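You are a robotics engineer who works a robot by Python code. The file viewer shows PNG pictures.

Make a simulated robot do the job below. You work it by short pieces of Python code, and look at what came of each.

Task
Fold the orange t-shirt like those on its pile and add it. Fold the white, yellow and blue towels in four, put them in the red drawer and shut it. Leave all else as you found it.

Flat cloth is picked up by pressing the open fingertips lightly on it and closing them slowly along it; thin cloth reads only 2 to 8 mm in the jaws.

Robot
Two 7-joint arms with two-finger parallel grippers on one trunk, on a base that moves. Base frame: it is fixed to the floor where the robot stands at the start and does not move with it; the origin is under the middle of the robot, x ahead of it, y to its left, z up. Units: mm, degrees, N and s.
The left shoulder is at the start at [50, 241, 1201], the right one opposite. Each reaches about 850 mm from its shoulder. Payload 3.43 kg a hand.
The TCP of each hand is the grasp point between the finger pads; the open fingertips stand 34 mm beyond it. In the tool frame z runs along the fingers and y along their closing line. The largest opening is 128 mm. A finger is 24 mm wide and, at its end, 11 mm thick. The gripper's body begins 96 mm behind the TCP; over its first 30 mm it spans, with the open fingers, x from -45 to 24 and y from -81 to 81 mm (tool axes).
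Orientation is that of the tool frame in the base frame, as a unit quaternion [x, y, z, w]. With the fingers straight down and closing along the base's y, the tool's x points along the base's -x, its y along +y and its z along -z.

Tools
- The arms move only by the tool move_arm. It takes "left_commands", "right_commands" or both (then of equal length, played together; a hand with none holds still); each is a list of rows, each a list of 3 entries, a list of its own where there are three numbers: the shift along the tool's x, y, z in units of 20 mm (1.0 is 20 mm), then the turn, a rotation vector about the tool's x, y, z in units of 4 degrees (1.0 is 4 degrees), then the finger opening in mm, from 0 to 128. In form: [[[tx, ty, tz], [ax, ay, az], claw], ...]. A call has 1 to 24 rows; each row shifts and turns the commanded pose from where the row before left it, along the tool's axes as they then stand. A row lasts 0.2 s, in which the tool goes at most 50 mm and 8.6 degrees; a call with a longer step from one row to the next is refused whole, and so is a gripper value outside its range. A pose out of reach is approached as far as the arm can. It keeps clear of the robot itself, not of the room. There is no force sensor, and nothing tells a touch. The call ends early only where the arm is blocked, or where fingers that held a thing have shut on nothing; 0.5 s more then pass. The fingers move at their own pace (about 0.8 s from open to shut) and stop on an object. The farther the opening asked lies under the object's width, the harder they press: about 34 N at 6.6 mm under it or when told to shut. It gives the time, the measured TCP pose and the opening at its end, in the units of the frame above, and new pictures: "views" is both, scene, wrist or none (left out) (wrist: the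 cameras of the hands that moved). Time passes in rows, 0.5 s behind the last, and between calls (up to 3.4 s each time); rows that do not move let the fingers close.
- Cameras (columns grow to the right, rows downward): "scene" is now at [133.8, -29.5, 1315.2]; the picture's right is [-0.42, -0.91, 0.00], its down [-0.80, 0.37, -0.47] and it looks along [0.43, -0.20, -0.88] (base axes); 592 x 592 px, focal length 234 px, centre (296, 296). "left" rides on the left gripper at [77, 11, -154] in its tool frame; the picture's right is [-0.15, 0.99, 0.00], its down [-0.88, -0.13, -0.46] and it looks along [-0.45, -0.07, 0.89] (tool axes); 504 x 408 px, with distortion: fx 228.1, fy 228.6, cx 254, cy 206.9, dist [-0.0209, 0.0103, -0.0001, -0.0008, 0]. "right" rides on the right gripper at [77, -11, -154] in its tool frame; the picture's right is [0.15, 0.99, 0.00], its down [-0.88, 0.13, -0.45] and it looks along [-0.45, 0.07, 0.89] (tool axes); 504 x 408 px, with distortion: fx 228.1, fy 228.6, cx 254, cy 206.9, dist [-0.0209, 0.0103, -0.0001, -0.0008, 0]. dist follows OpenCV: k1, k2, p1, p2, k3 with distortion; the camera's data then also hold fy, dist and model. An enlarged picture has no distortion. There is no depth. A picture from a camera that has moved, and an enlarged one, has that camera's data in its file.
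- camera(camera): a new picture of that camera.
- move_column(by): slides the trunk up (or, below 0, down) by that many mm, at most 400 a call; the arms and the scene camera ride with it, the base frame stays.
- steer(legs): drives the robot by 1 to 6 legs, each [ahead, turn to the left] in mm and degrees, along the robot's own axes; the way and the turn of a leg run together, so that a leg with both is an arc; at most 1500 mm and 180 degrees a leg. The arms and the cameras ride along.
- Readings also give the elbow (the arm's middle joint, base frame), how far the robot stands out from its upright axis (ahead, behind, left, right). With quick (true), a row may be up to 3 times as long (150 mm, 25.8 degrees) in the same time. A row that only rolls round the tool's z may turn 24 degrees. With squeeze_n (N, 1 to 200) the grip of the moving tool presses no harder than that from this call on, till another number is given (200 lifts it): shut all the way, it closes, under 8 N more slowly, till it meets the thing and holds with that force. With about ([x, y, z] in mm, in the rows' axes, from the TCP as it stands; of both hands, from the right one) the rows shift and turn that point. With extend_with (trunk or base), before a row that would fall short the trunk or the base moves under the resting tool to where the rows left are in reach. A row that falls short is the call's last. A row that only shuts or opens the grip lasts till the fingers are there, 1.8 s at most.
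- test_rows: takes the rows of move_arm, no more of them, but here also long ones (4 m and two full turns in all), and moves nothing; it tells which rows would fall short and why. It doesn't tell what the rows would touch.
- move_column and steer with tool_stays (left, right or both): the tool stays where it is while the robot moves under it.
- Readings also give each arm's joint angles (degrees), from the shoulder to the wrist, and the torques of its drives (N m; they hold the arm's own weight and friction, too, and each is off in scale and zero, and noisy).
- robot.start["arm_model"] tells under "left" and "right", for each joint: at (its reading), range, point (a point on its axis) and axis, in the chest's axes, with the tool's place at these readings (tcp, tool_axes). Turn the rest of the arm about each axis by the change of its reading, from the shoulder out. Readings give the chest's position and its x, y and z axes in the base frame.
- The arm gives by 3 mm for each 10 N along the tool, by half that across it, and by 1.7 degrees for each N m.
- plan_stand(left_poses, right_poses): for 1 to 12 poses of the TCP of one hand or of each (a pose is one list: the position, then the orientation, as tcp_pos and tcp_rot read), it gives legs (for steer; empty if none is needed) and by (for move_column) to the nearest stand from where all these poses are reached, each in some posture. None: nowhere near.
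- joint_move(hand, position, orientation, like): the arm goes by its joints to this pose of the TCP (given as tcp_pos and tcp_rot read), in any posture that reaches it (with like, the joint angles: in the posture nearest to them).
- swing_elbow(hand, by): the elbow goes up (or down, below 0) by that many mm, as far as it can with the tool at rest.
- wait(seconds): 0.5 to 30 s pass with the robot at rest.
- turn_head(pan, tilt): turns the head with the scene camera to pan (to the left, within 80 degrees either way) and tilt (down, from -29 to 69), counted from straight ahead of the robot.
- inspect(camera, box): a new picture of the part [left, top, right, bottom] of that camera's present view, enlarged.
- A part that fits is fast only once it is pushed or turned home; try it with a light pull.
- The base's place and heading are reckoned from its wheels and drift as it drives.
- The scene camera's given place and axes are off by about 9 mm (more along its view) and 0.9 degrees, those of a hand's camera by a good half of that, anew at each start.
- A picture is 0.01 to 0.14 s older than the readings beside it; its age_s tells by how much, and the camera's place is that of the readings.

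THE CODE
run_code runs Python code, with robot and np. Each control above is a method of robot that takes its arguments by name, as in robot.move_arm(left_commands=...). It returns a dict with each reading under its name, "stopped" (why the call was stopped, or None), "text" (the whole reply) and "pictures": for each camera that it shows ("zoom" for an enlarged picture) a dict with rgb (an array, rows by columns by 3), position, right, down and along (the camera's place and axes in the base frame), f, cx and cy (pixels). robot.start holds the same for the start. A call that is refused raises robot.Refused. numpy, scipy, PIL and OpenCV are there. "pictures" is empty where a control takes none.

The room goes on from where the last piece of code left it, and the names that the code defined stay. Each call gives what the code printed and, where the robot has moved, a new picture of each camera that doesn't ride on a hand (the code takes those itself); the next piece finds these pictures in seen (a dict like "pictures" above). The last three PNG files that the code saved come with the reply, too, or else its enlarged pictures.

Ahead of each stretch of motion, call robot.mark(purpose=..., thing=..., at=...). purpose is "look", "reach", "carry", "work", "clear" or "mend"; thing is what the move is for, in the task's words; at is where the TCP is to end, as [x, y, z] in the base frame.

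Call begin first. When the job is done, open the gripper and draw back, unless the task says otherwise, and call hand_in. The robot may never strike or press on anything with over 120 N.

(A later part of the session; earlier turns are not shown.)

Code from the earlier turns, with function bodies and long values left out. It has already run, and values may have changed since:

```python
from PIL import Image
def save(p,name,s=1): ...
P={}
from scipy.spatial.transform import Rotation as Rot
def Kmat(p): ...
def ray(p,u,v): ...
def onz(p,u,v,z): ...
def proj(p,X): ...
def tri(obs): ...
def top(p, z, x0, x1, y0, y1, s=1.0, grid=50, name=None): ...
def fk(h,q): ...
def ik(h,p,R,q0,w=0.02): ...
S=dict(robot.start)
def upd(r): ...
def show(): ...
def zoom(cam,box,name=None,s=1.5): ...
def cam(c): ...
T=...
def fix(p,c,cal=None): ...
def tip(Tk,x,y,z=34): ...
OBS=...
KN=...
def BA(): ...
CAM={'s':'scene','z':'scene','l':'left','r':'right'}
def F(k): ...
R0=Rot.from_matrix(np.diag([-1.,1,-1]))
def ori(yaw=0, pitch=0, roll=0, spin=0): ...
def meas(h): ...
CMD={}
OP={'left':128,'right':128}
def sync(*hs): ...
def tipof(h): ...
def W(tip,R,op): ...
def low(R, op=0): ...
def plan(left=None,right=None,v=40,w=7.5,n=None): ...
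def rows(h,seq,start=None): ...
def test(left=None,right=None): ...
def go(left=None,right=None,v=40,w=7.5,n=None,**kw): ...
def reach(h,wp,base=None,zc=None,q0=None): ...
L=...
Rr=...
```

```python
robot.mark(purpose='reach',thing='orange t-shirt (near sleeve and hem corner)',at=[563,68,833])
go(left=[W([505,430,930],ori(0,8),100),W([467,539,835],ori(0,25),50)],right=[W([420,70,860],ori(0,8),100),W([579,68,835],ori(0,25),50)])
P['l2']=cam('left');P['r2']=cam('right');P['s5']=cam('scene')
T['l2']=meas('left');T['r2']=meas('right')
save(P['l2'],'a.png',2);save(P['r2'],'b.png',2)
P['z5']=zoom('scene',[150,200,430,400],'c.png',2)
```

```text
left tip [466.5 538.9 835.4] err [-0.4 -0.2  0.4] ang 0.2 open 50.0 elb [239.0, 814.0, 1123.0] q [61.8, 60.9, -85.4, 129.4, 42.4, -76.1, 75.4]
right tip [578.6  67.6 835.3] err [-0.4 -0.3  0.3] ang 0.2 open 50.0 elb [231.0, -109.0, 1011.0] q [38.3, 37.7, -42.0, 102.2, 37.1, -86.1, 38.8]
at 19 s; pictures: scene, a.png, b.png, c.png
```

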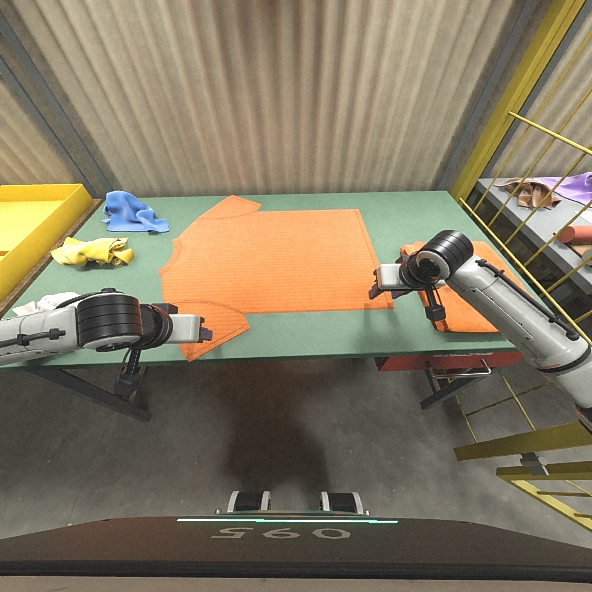

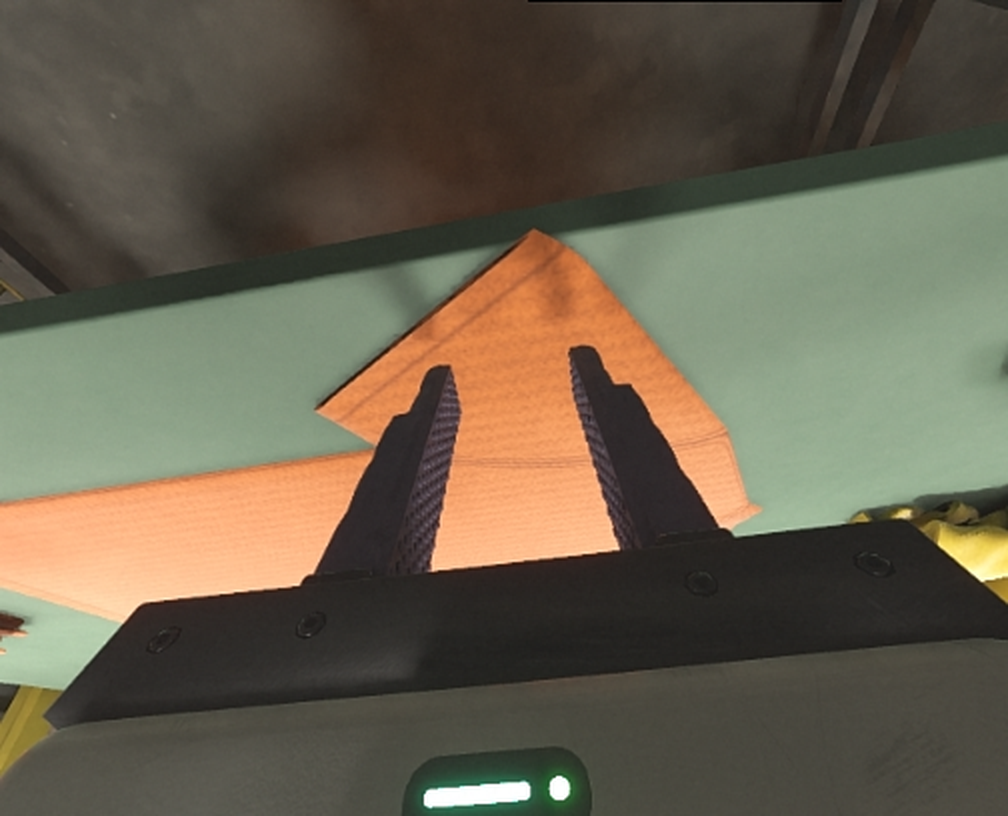

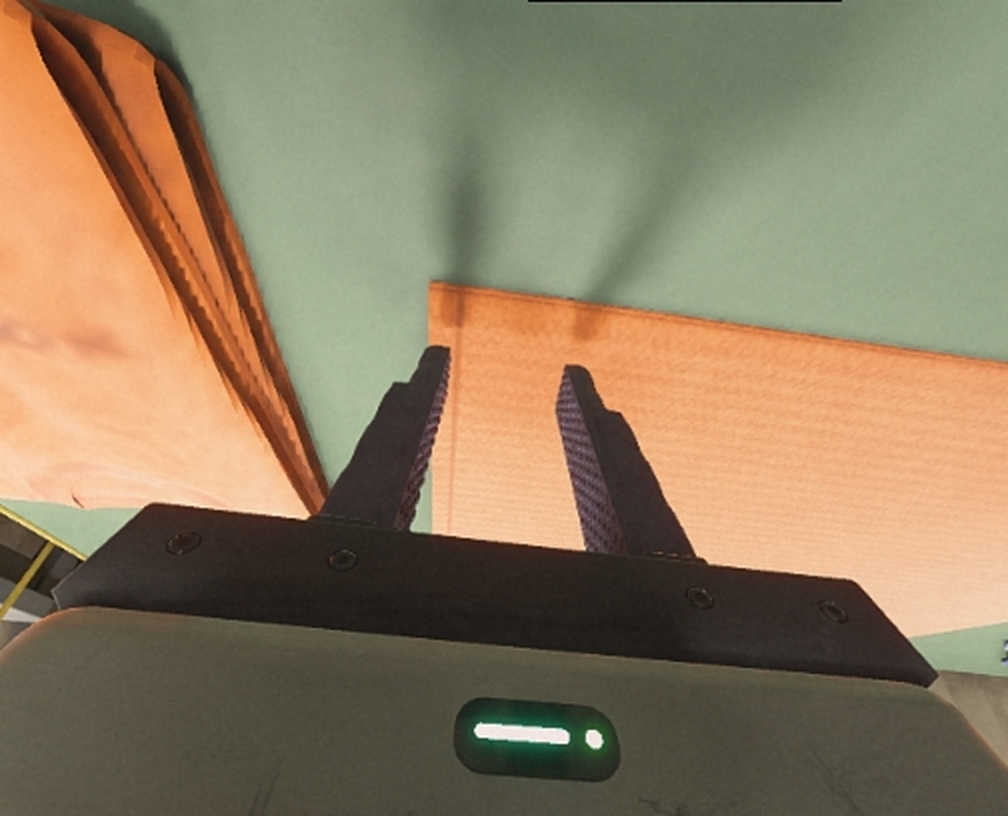

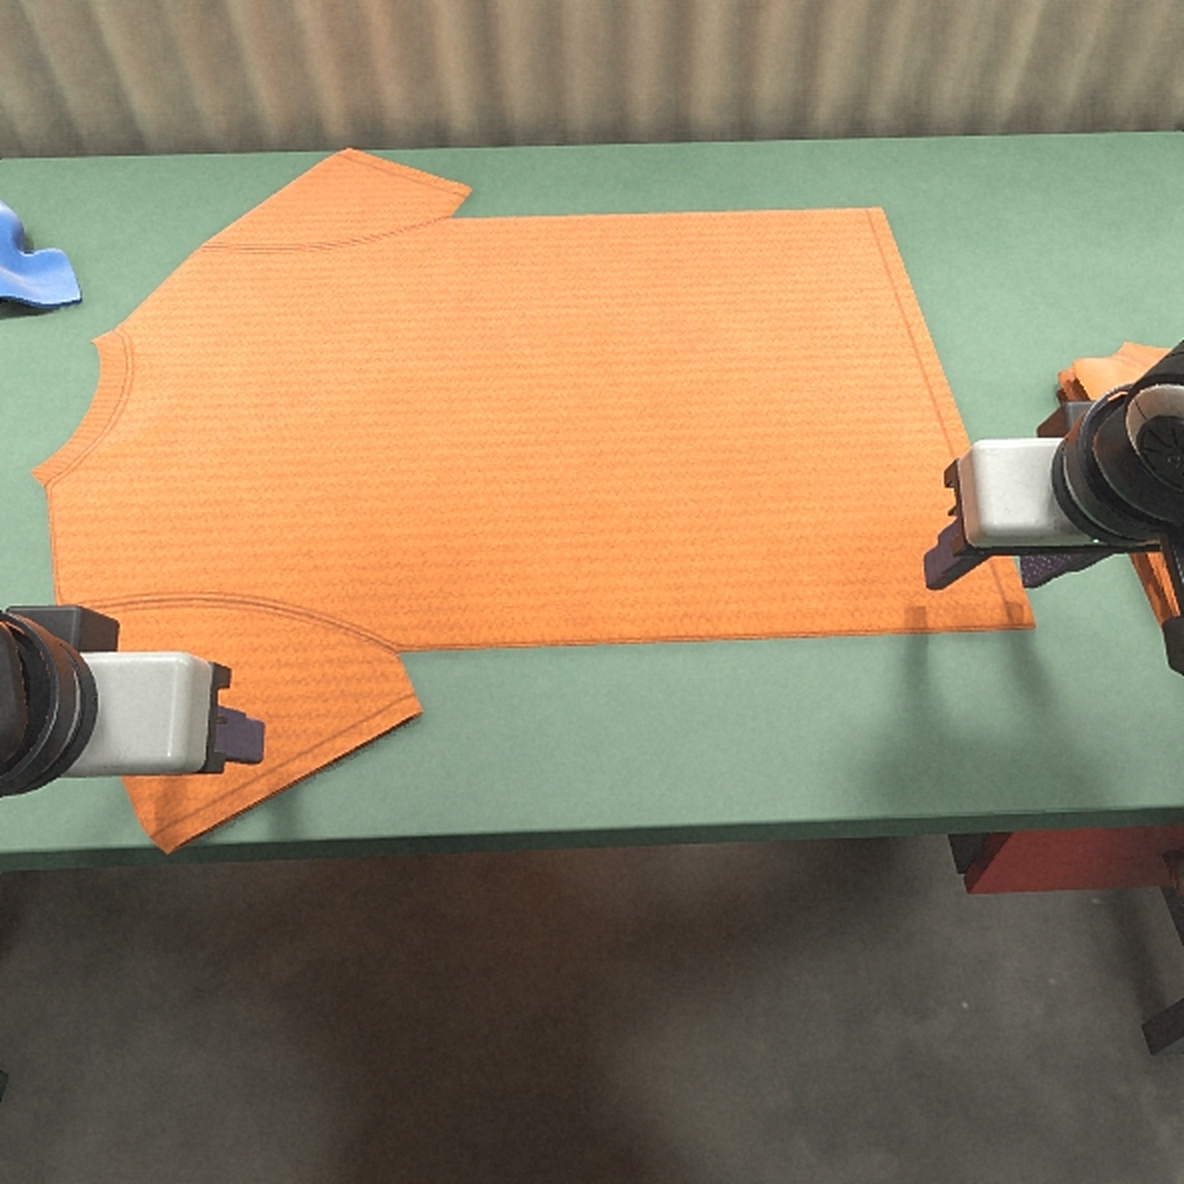

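```python
OBS+=[('l2','left',315,409,'S1'),('l2','left',534,229,'T1'),('l2','left',762,510,'C1'),('l2','left',728,430,'P1'),('r2','right',429,282,'H1')]
KN+=[('l2','left',569,349,tip(T['l2'],12,25)),('l2','left',451,366,tip(T['l2'],12,-25)),('r2','right',450,347,tip(T['r2'],12,-25)),('r2','right',566,365,tip(T['r2'],12,25)),
('z5','scene',1026,588,tip(T['r2'],12,-25))]
LM=BA();print(LM)
for n,(u,v) in dict(T2=(348,149),S2=(472,188),A2=(453,217),H2=(883,207),P2=(203,247)).items(): print(n,onz(F('z5'),u/2,v/2,802))
```

```text
cost 17.941052531364647 zt 801.1250509508113 +- 0.8000253031276534
[[4.65, -6.99, 5.06, 0.67, -0.43, -0.08], [-2.74, -2.09, 2.73, -0.21, 0.14, 0.23], [1.21, -0.27, -2.36, -0.07, 0.06, -0.03]]
[ 0.1 -0.1  0.1  0.5 -0.3 -0.1 -0.  -0.6 -0.1  0.7  0.3 -0.3  0.8  0.5
  0.1  0.2  0.2  0.2 -0.   0.1  0.8  0.2 -0.3  0.7  0.   0.2 -0.   0.1
 -0.6 -0.4 -0.3 -0.1 -0.1 -0.9 -0.8  0.1  0.4 -0.4  0.7  0.1  0.8 -0.4
 -0.2  0.  -0.8 -0.8 -0.5  1.5  0.4 -0.6  1.2  1.6 -0.1 -0.4 -0.2  1.
  0.6 -0.4 -0.1  0.9 -0.2  0.5 -0.1 -0.4 -0.8 -0.9  0.9 -1.2  0.8  0.5
 -1.5 -1.1 -0.9 -0.5  0.   0.1  0.7 -0.5 -0.3  0.8 -1.2  0.8  1.1 -0.7
 -0.1 -0.8 -0.6  0.8 -0.6  0.4  0.7  0.3 -0.1 -0.7 -0.2  0.2 -0.1]
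{'A1': array([548.3, 441.9, 801.2]), 'C1': array([719.2, 735. , 801.8]), 'D1': array([447.2,  52.4, 624.9]), 'H1': array([557.3,  28. , 800.9]), 'P1': array([583. , 671.8, 800.6]), 'S1': array([503.5, 422.7, 801.1]), 'T1': array([416.9, 555.9, 800.5])}
T2 [1181.2  565.1  802. ]
S2 [1101.4  431.3  802. ]
A2 [1050.2  446.1  802. ]
H2 [1053.7   32.4  802. ]
P2 [1007.9  674.4  802. ]
at 19 s; pictures: none, as the robot has not moved
```

```python
Rg=ori(0,25); dz=low(Rg); print(dz, S['left_joint torques'],S['right_joint torques'])
go(left=[W([467,540,806+dz],Rg,50),W([467,540,797+dz],Rg,50)],right=[W([580,68,806+dz],Rg,50),W([580,68,797+dz],Rg,50)],v=[15,5])
print(S['left_joint torques'],S['right_joint torques'])
zoom('left',[170,120,340,260],'a.png',2);zoom('right',[170,120,340,260],'b.png',2);
```

```text
5.071419140888393 [7.16, 2.88, 6.78, -0.03, -0.62, 0.6, -0.17] [7.54, 4.56, 7.2, 2.5, -0.36, 0.36, 0.09]
left tip [467.3 539.7 807.1] err [ 0.2 -0.3  4.9] ang 0.3 open 50.0 elb [237.0, 811.0, 1111.0] q [58.2, 59.8, -86.8, 126.4, 37.7, -72.7, 76.1]
right tip [580.2  68.1 806.9] err [-0.   0.2  4.7] ang 0.5 open 50.0 elb [225.0, -105.0, 1003.0] q [35.9, 36.9, -43.1, 99.3, 34.6, -81.7, 38.4]
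[4.97, 2.5, 3.83, -0.71, 0.06, 0.53, -0.07] [5.25, 3.26, 4.0, 1.05, 0.0, 0.17, 0.12]
at 21 s; pictures: scene, a.png, b.png
```

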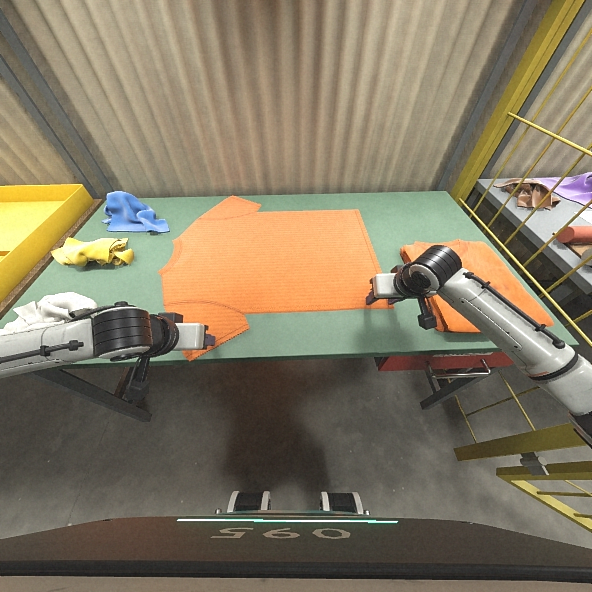

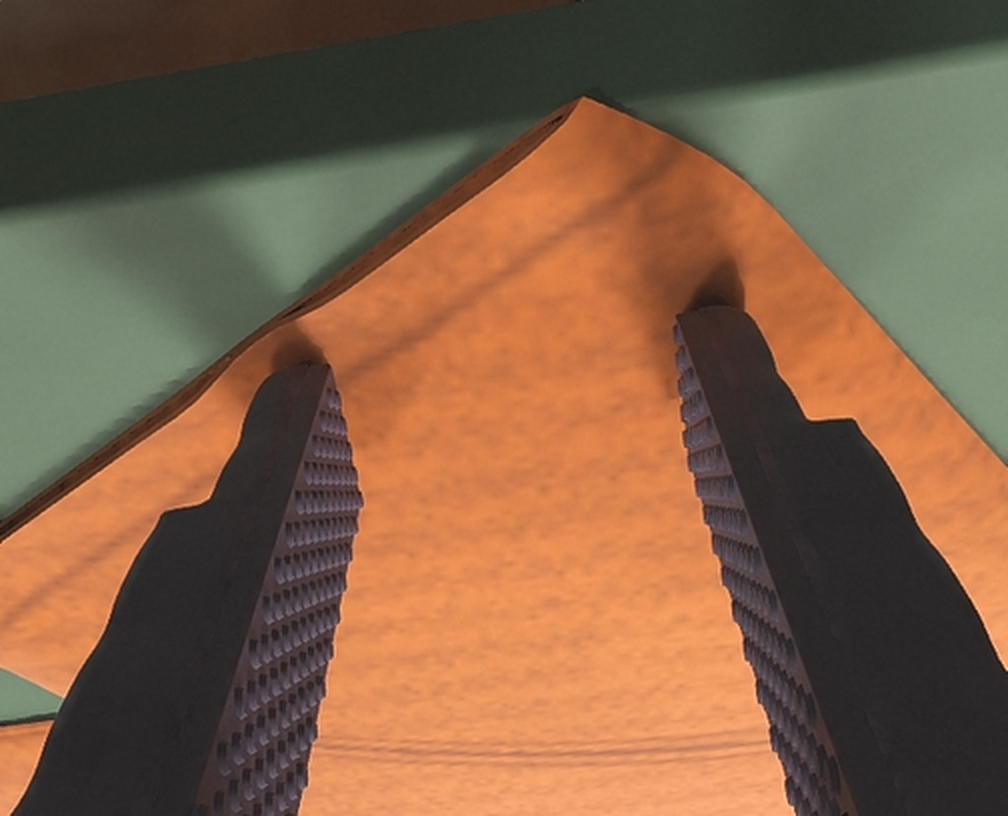

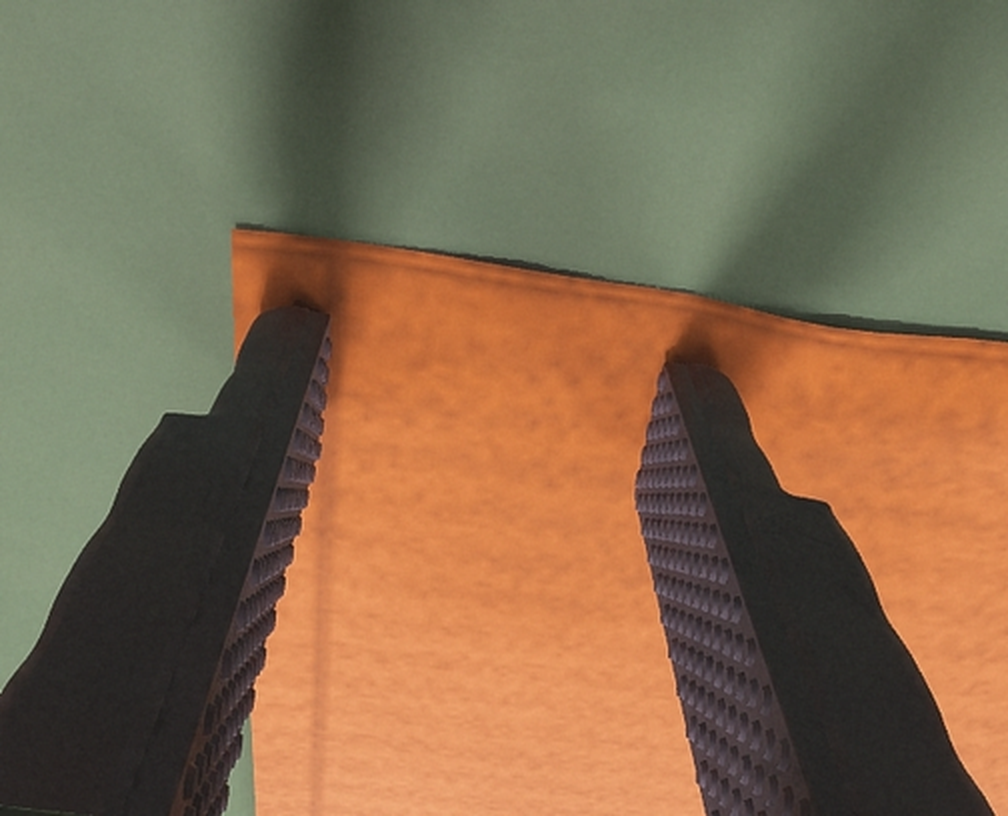

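```python
ZC=802
zz=ZC-2.5+dz
go(left=[W([467,539,zz],Rg,44),W([467,518,zz],Rg,0),W([467,516,zz],Rg,0)],right=[W([580,69,zz],Rg,44),W([580,90,zz],Rg,0),W([580,92,zz],Rg,0)],n=[1,8,2])
zoom('left',[150,100,360,280],'a.png',2);zoom('right',[150,100,360,280],'b.png',2);
```

```text
left tip [467.7 516.8 807.2] err [0.6 0.7 2.6] ang 0.2 open 4.7 elb [256.0, 796.0, 1104.0] q [59.8, 55.3, -88.3, 126.2, 37.3, -76.1, 79.4]
right tip [580.3  91.  807.1] err [ 0.2 -0.9  2.4] ang 0.3 open 5.4 elb [233.0, -92.0, 997.0] q [36.8, 34.0, -44.3, 99.5, 32.8, -83.7, 40.2]
at 25 s; pictures: scene, a.png, b.png
```

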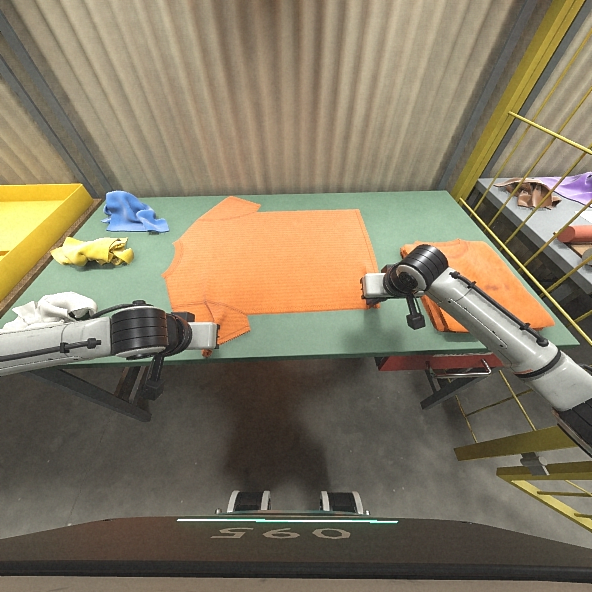

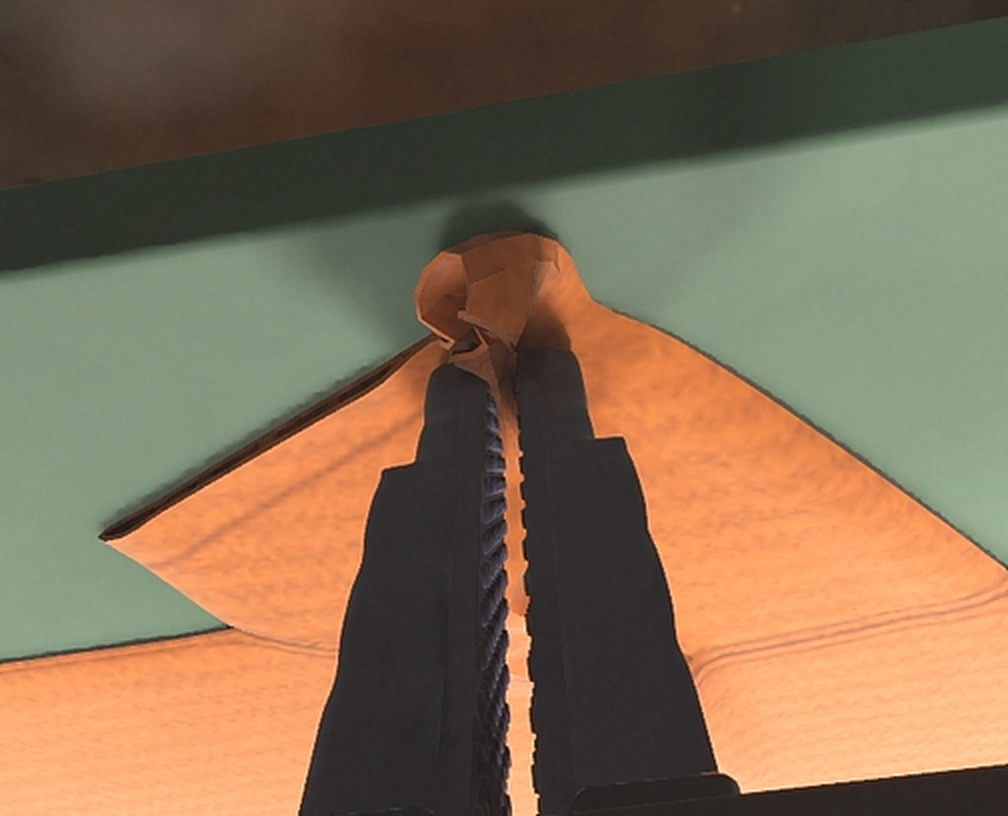

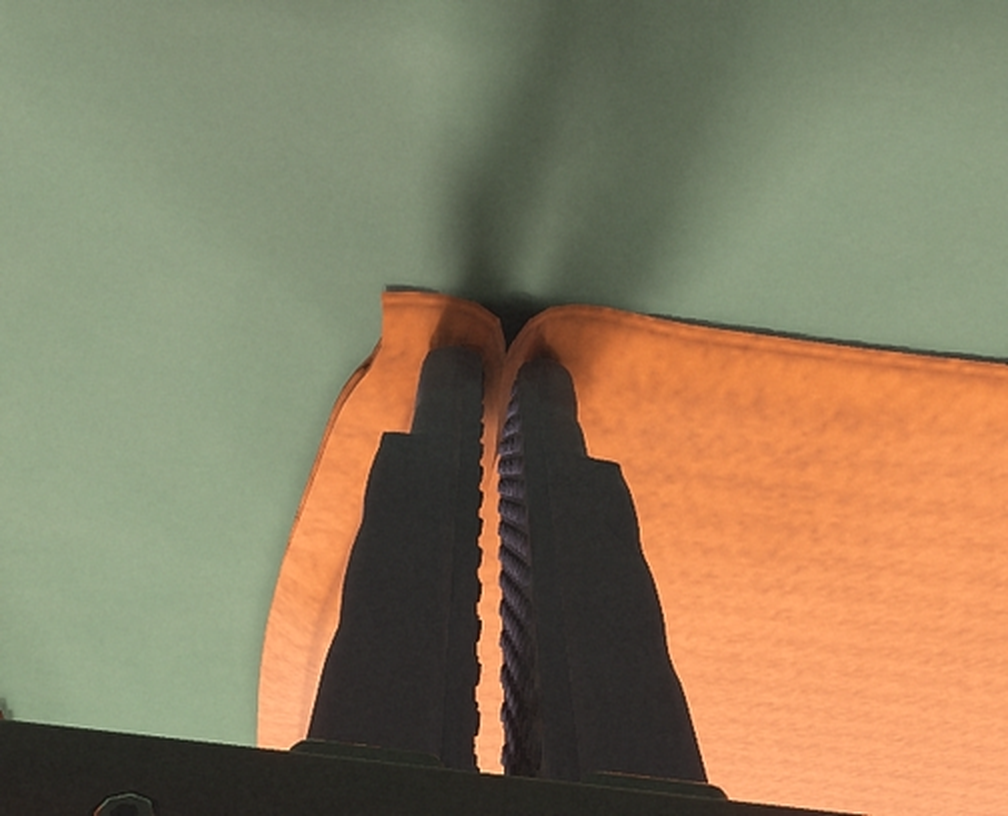

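```python
L=[W([450,520,830],ori(0,20),0),W([297,528,885],ori(0,-14),0)]
Rr=[W([563,90,818],ori(0,23),0),W([395,86,835],ori(0,8),0)]
t=test(L,Rr)
if 'every row' in t:
    robot.mark(purpose='work',thing='orange t-shirt: draw it near for folding',at=[305,528,918])
    go(L,Rr,v=[12,22])
    P['z6']=zoom('scene',[130,180,450,500],'a.png',2)
    top(F('z6'),802,250,1200,-100,850,s=1.1,name='b.png');
```

```text
every row is in reach
left tip [296.8 527.8 885.2] err [-0.  -0.3  0.2] ang 0.4 open 4.7 elb [256.0, 808.0, 1142.0] q [69.4, 59.1, -79.0, 131.6, 91.2, -96.1, 73.9]
right tip [395.   85.4 834.4] err [-0.1 -0.5 -0.6] ang 0.2 open 5.4 elb [187.0, -148.0, 1019.0] q [30.9, 47.5, -43.1, 127.6, 51.6, -103.6, 55.4]
at 28 s; pictures: scene, a.png, b.png
```

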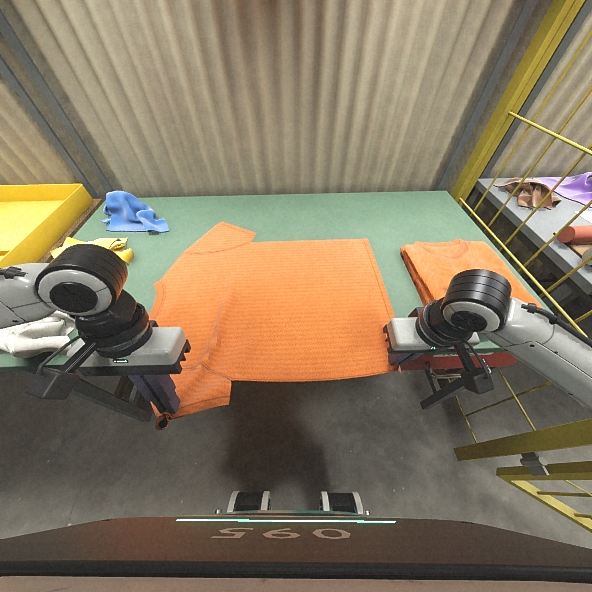

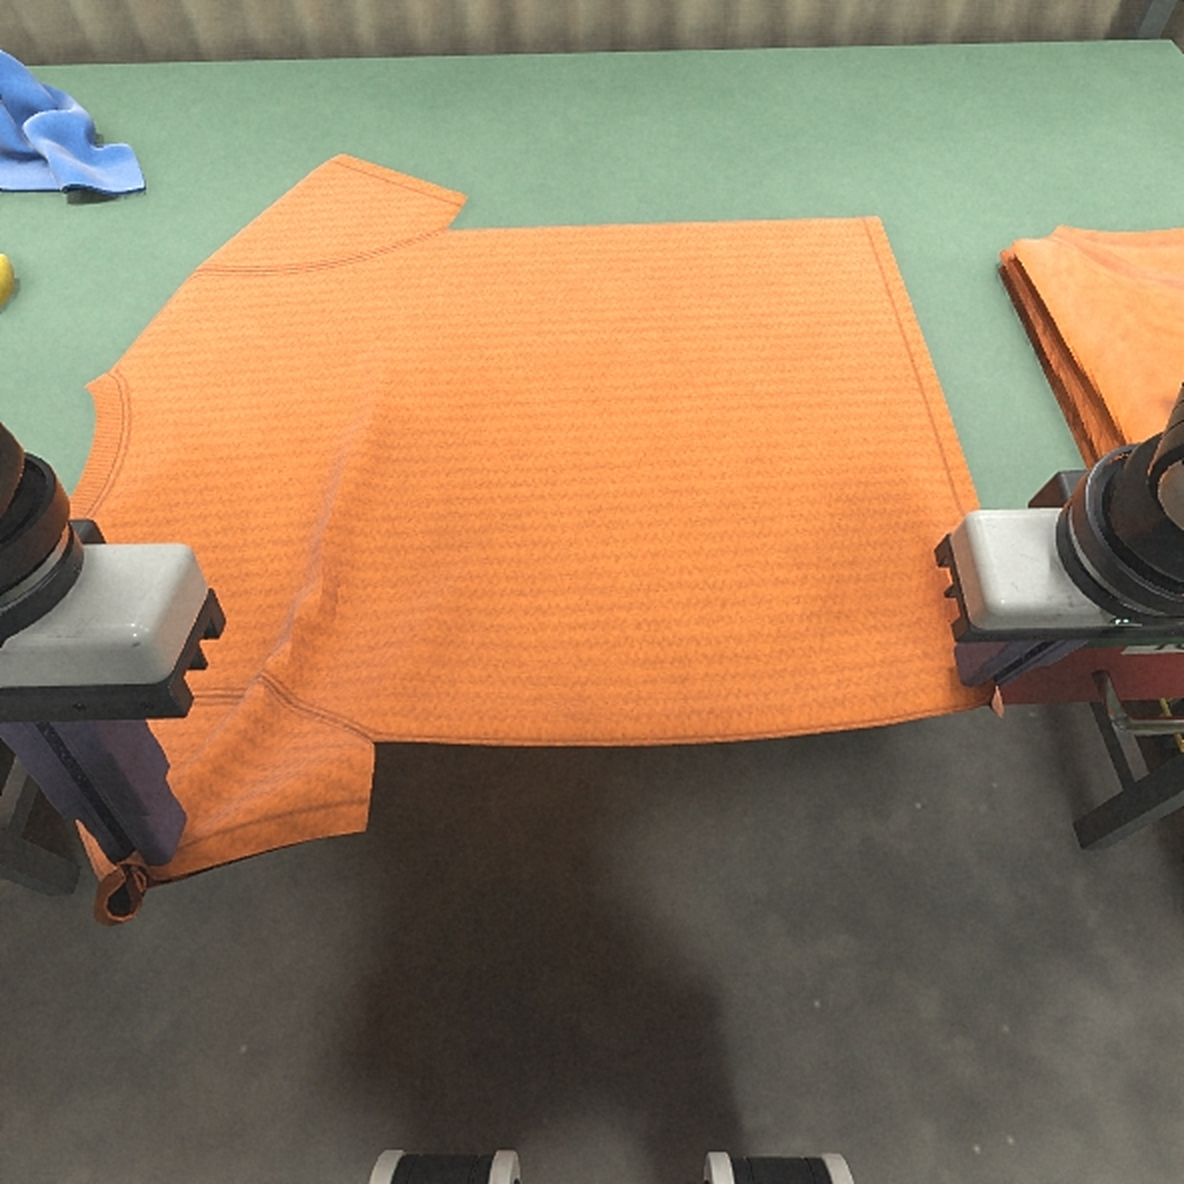

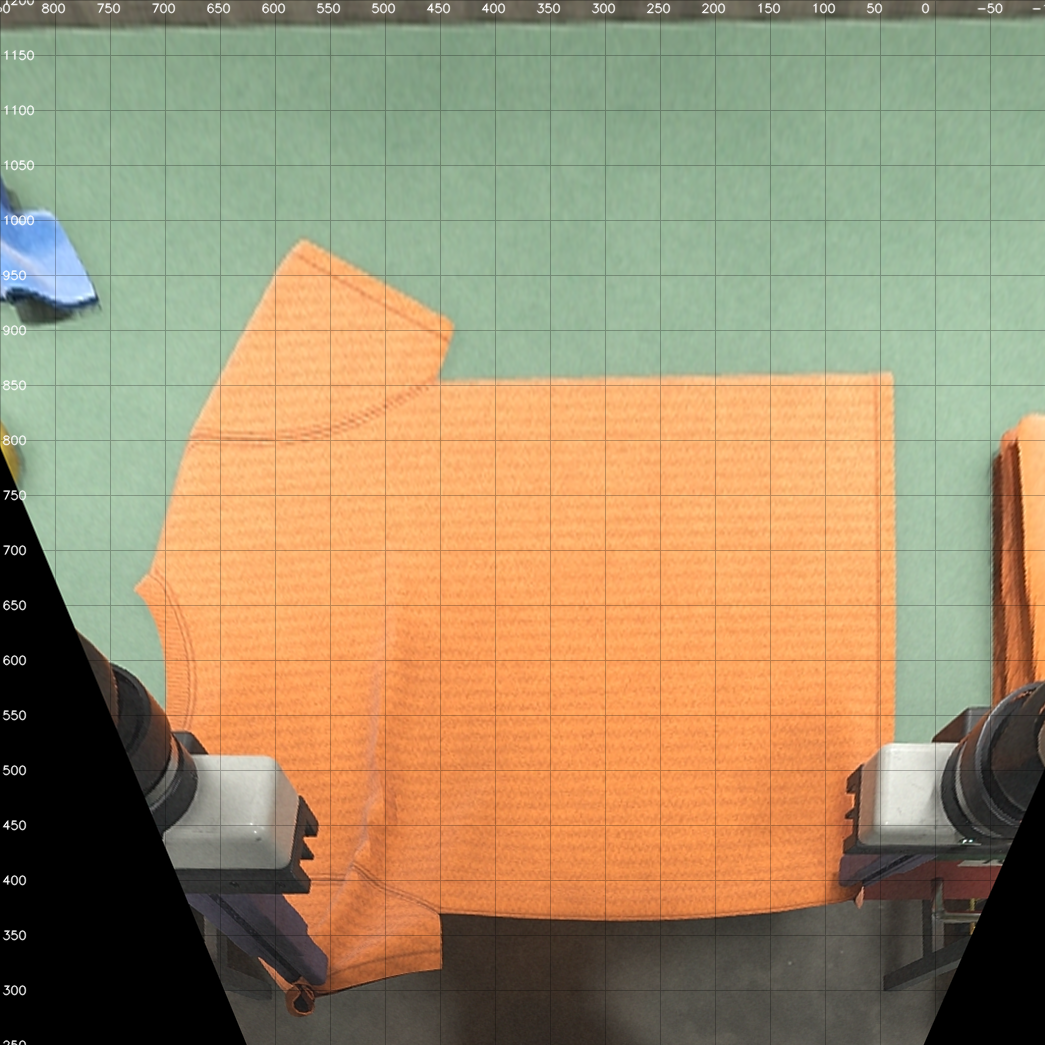

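```python
L=[W([360,532,960],ori(0,-12),0),W([460,535,995],ori(0,-12),0),W([545,535,935],ori(0,-18),0)]
Rr=[W([425,85,875],ori(0,3),0),W([474,85,895],ori(0,-3),0),W([514,85,868],ori(0,-12),0)]
t=test(L,Rr)
reach('left',L+[W([658,535,815],ori(0,-32),0)],base=[215,317,0]);reach('right',Rr+[W([566,85,815],ori(0,-32),0)],base=[215,317,0])
reach('left',[W([945,545,807],ori(0,25),0),W([735,545,990],ori(0,35),0),W([535,545,820],ori(0,55),0)],base=[215,317,0])
reach('right',[W([860,85,807],ori(0,5),0),W([750,85,900],ori(0,30),0),W([655,85,820],ori(0,55),0)],base=[215,317,0])
if 'every row' in t:
    robot.mark(purpose='work',thing='orange t-shirt: fold the near side in',at=[676,535,844])
    go(L,Rr,v=25)
    P['z7']=zoom('scene',[130,180,450,500],'a.png',2)
```

```text
every row is in reach
left [367.1 532.  993.3] err 48.4 q [ 86.  59. -82. 144. 114. -98.  87.] elb [ 439.9  814.7 1190.9]
left [ 467.1  535.  1028.3] err 0.0 q [  91.   61.  -77.  137.  113. -101.   80.] elb [ 432.7  819.5 1209. ]
left [555.5 535.  967.3] err 0.0 q [  84.   52.  -84.  114.  103. -101.   64.] elb [ 470.3  790.5 1180.9]
left [676.  535.  843.8] err 0.0 q [  74.   25.  -91.   55.   99. -103.   31.] elb [ 543.7  670.1 1121.1]
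right [423.2  85.  909. ] err 46.6 q [  36.   60.  -50.  144.   75. -106.   74.] elb [ 375.1 -184.6 1071.7]
right [475.8  85.  929. ] err 0.4 q [  41.   60.  -47.  144.   78. -108.   74.] elb [ 385.4 -185.  1082.1]
right [521.1  85.  901.3] err 0.0 q [  43.   53.  -50.  126.   79. -110.   64.] elb [ 411.8 -161.  1063. ]
right [584.   85.  843.8] err 0.0 q [  51.   37.  -60.   87.   82. -115.   46.] elb [ 470.9  -98.4 1046.3]
left [930.6 545.  837.8] err 0.0 q [ 74.  19. -88.  41.  71. -55.  28.] elb [ 554.   639.7 1120.8]
left [ 715.5  545.  1017.9] err 0.0 q [ 83.  58. -80. 125.  57. -82.  68.] elb [ 443.9  811.5 1182.2]
left [507.1 545.  839.5] err 0.0 q [  38.   63. -118.  143.  -41.  -89.  108.] elb [ 354.5  826.6 1072.2]
right [857.   85.  840.9] err 0.0 q [ 65.  15. -49.  41.  48. -87.  17.] elb [ 545.    11.3 1082.2]
right [733.   85.  929.4] err 0.0 q [ 39.  42. -40. 116.  38. -93.  46.] elb [ 427.2 -123.2 1025.4]
right [627.1  85.  839.5] err 0.0 q [  2.  56. -50. 133. -20. -65.  77.] elb [ 283.5 -172.3 1014.3]
left tip [544.1 534.9 934.7] err [-0.7  0.  -0.3] ang 0.5 open 4.7 elb [367.0, 682.0, 1192.0] q [88.0, 29.1, -88.0, 60.3, 98.4, -105.2, 34.3]
right tip [514.3  84.4 868. ] err [ 0.2 -0.6  0. ] ang 0.1 open 5.4 elb [321.0, -82.0, 1112.0] q [69.5, 32.3, -68.6, 75.5, 78.1, -104.5, 38.6]
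at 31 s; pictures: scene, a.png
```

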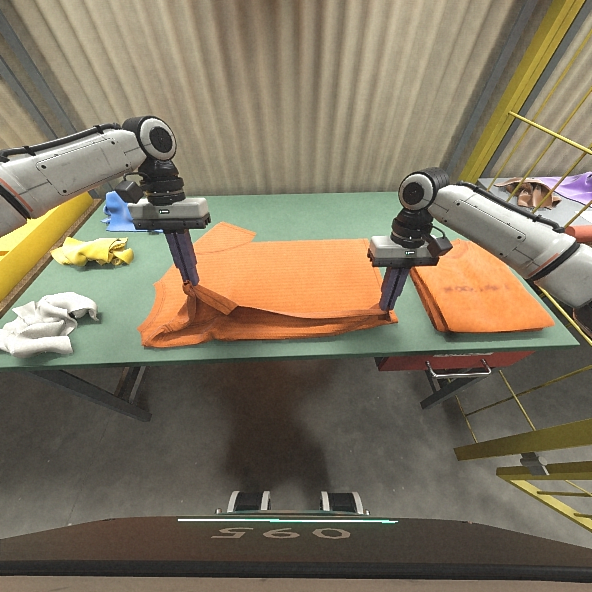

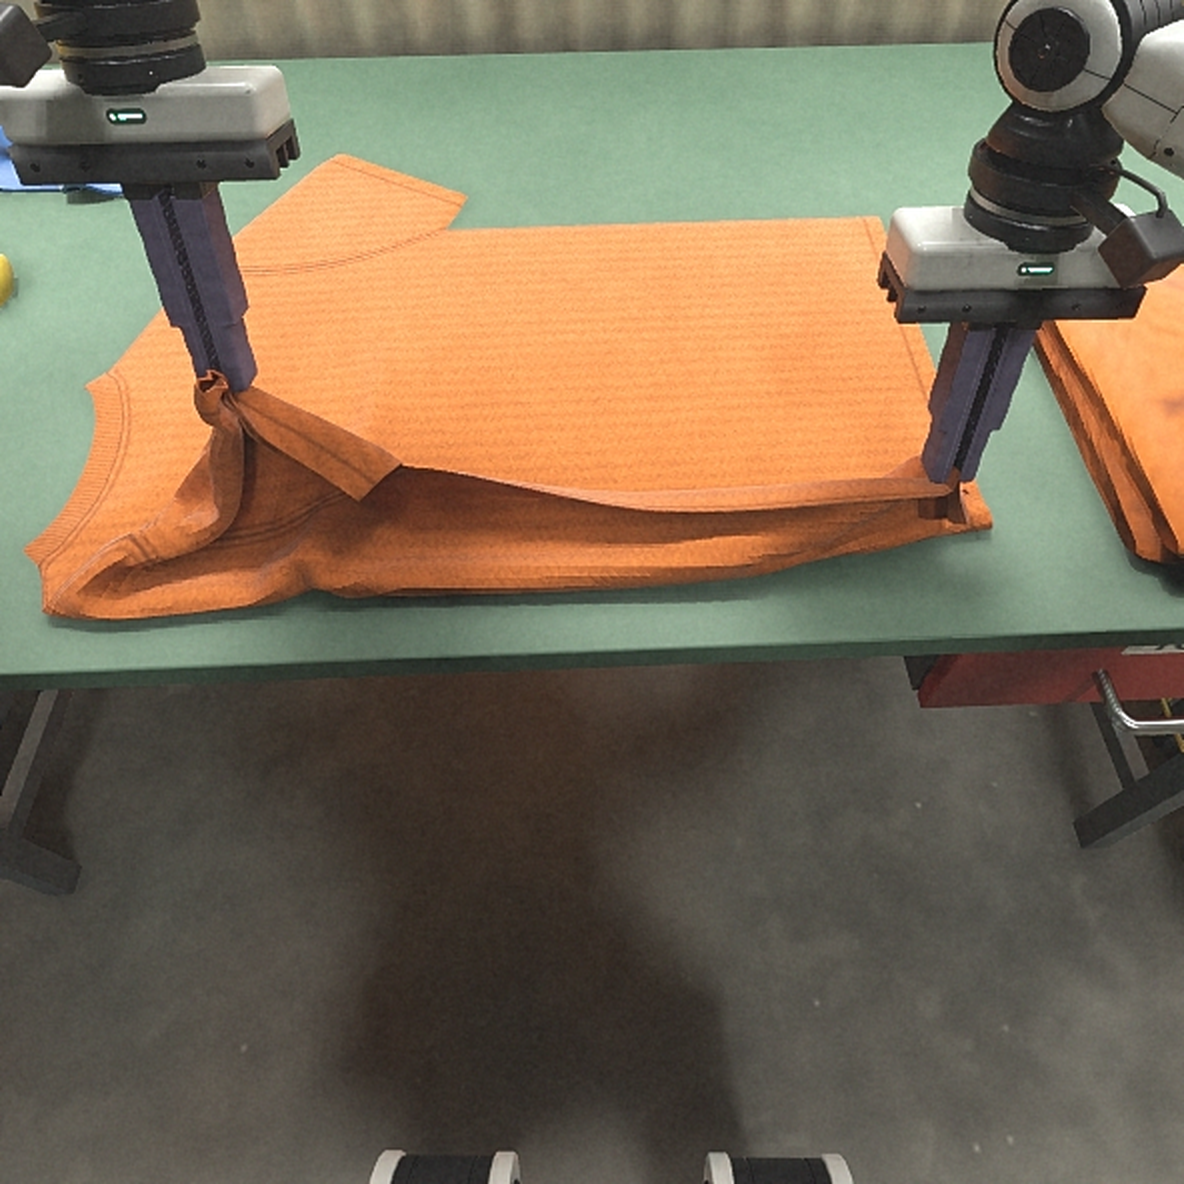

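```python
r=upd(robot.steer(legs=[[180,2]],tool_stays='both'));show();print(CMD['left'][0],CMD['right'][0]);sync()
P['z8']=zoom('scene',[100,200,500,500],'a.png',2)
top(F('z8'),802,380,1050,-100,850,s=1.2,name='b.png');
```

```text
t 36.7 base [203.2, 315.4, 0.1] chest [204.4, 315.6, 1200.7] out [480.0, 280.0, 530.0, 560.0]
left [554.1, 534.7, 967.4] [0.001, 0.988, 0.0, -0.156] 4.7 q [86.7, 51.1, -87.6, 112.1, 103.8, -99.3, 62.0] elb [462.0, 786.0, 1189.0]
right [520.3, 84.2, 901.4] [0.001, 0.995, -0.001, -0.105] 5.4 q [56.1, 56.3, -65.0, 124.0, 83.6, -102.1, 64.7] elb [417.0, -173.0, 1103.0]
[555.5 535.  967.3] [521.1  85.  901.3]
at 37 s; pictures: scene, a.png, b.png
```

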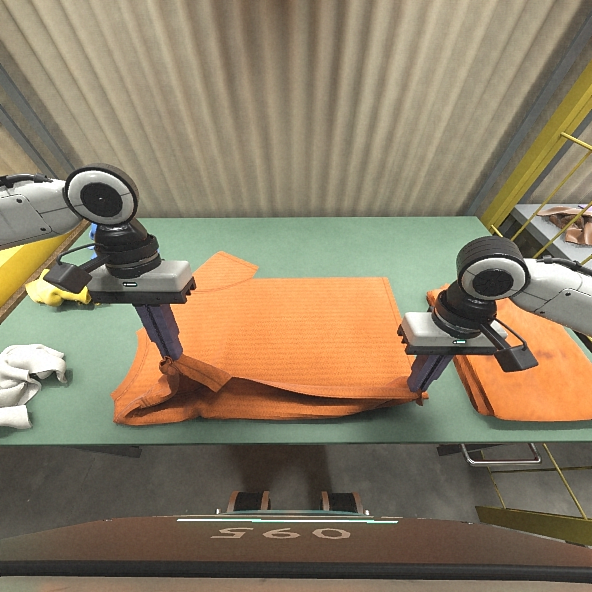

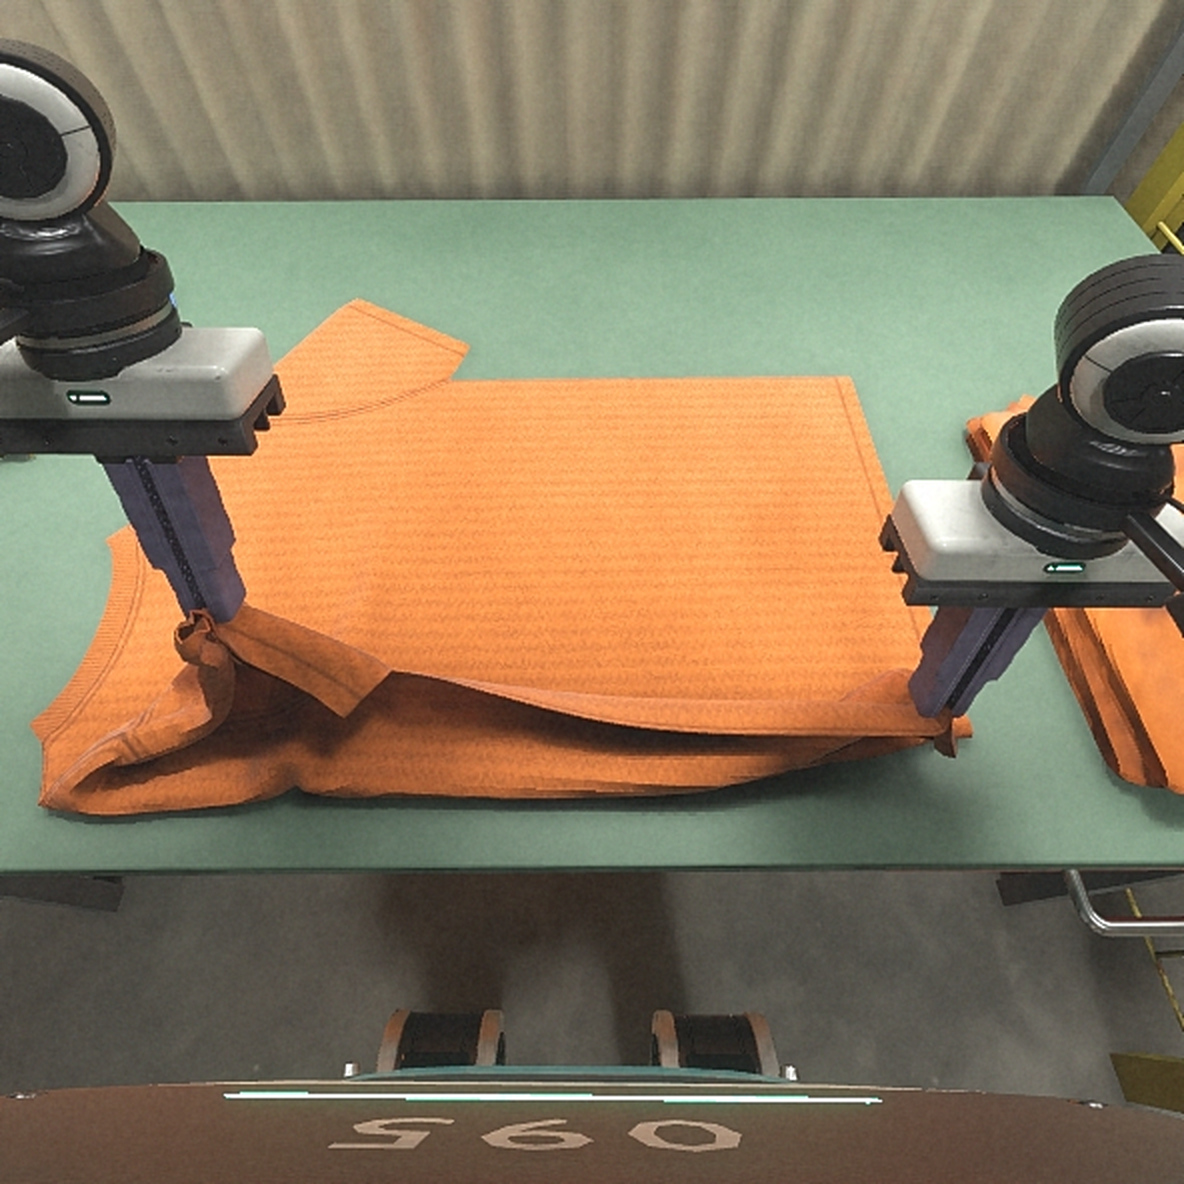

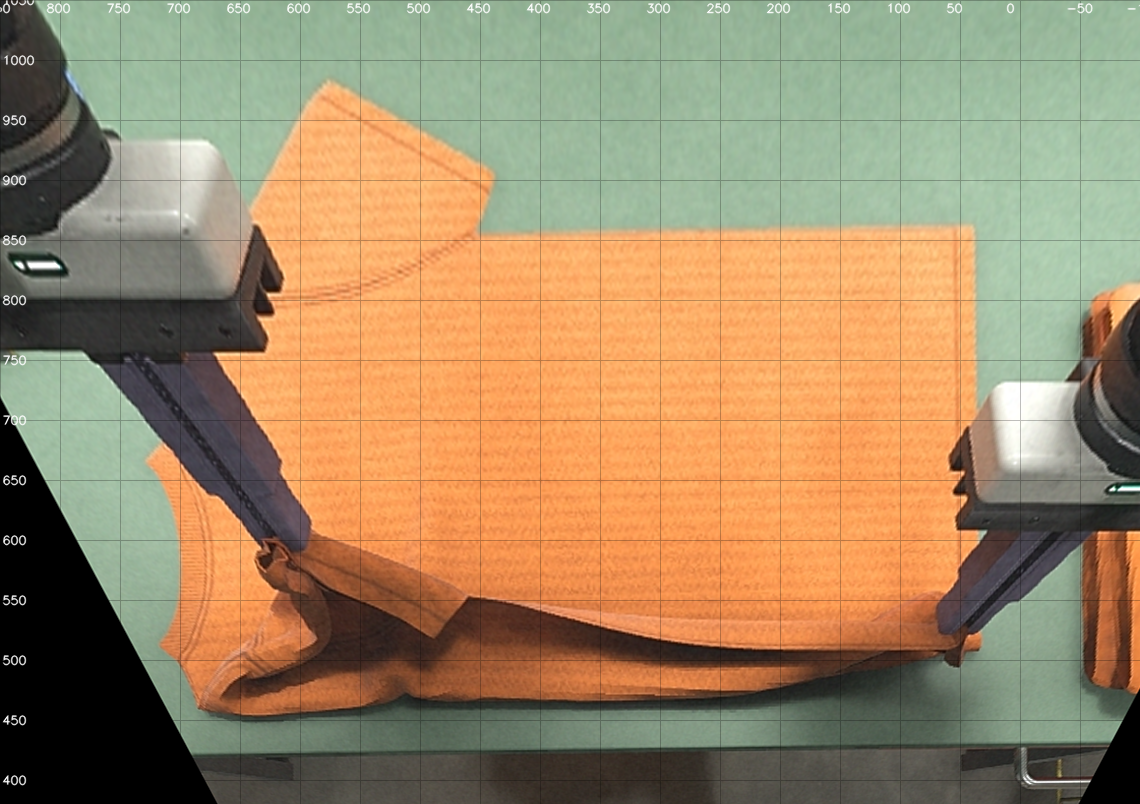

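```python
for pl,pr in((-45,-50),(-38,-44),(-32,-36)):
    L=[W([645,540,835],ori(0,pl),0)];Rr=[W([548,82,830],ori(0,pr),0)]
    t=test(L,Rr)
    if 'every row' in t: break
if 'every row' in t:
    go(L,Rr,v=20)
    P['z9']=zoom('scene',[100,200,500,500],'a.png',2)
    top(F('z9'),802,380,1050,-100,850,s=1.2,name='b.png');
    Image.fromarray(np.hstack([cam('left')['rgb'],cam('right')['rgb']])).resize((1512,612),Image.LANCZOS).save('c.png')
```

```text
every row is in reach
left tip [645.  539.5 834.7] err [ 0.1 -0.4 -0.3] ang 0.1 open 4.7 elb [552.0, 576.0, 1118.0] q [75.4, 6.8, -104.2, 18.1, 109.4, -115.6, 11.7]
right tip [547.6  82.1 830.2] err [-0.4  0.2  0.2] ang 0.4 open 5.4 elb [519.0, -67.0, 1117.0] q [73.0, 31.0, -98.5, 65.1, 112.3, -109.5, 35.7]
at 40 s; pictures: scene, a.png, b.png, c.png
```

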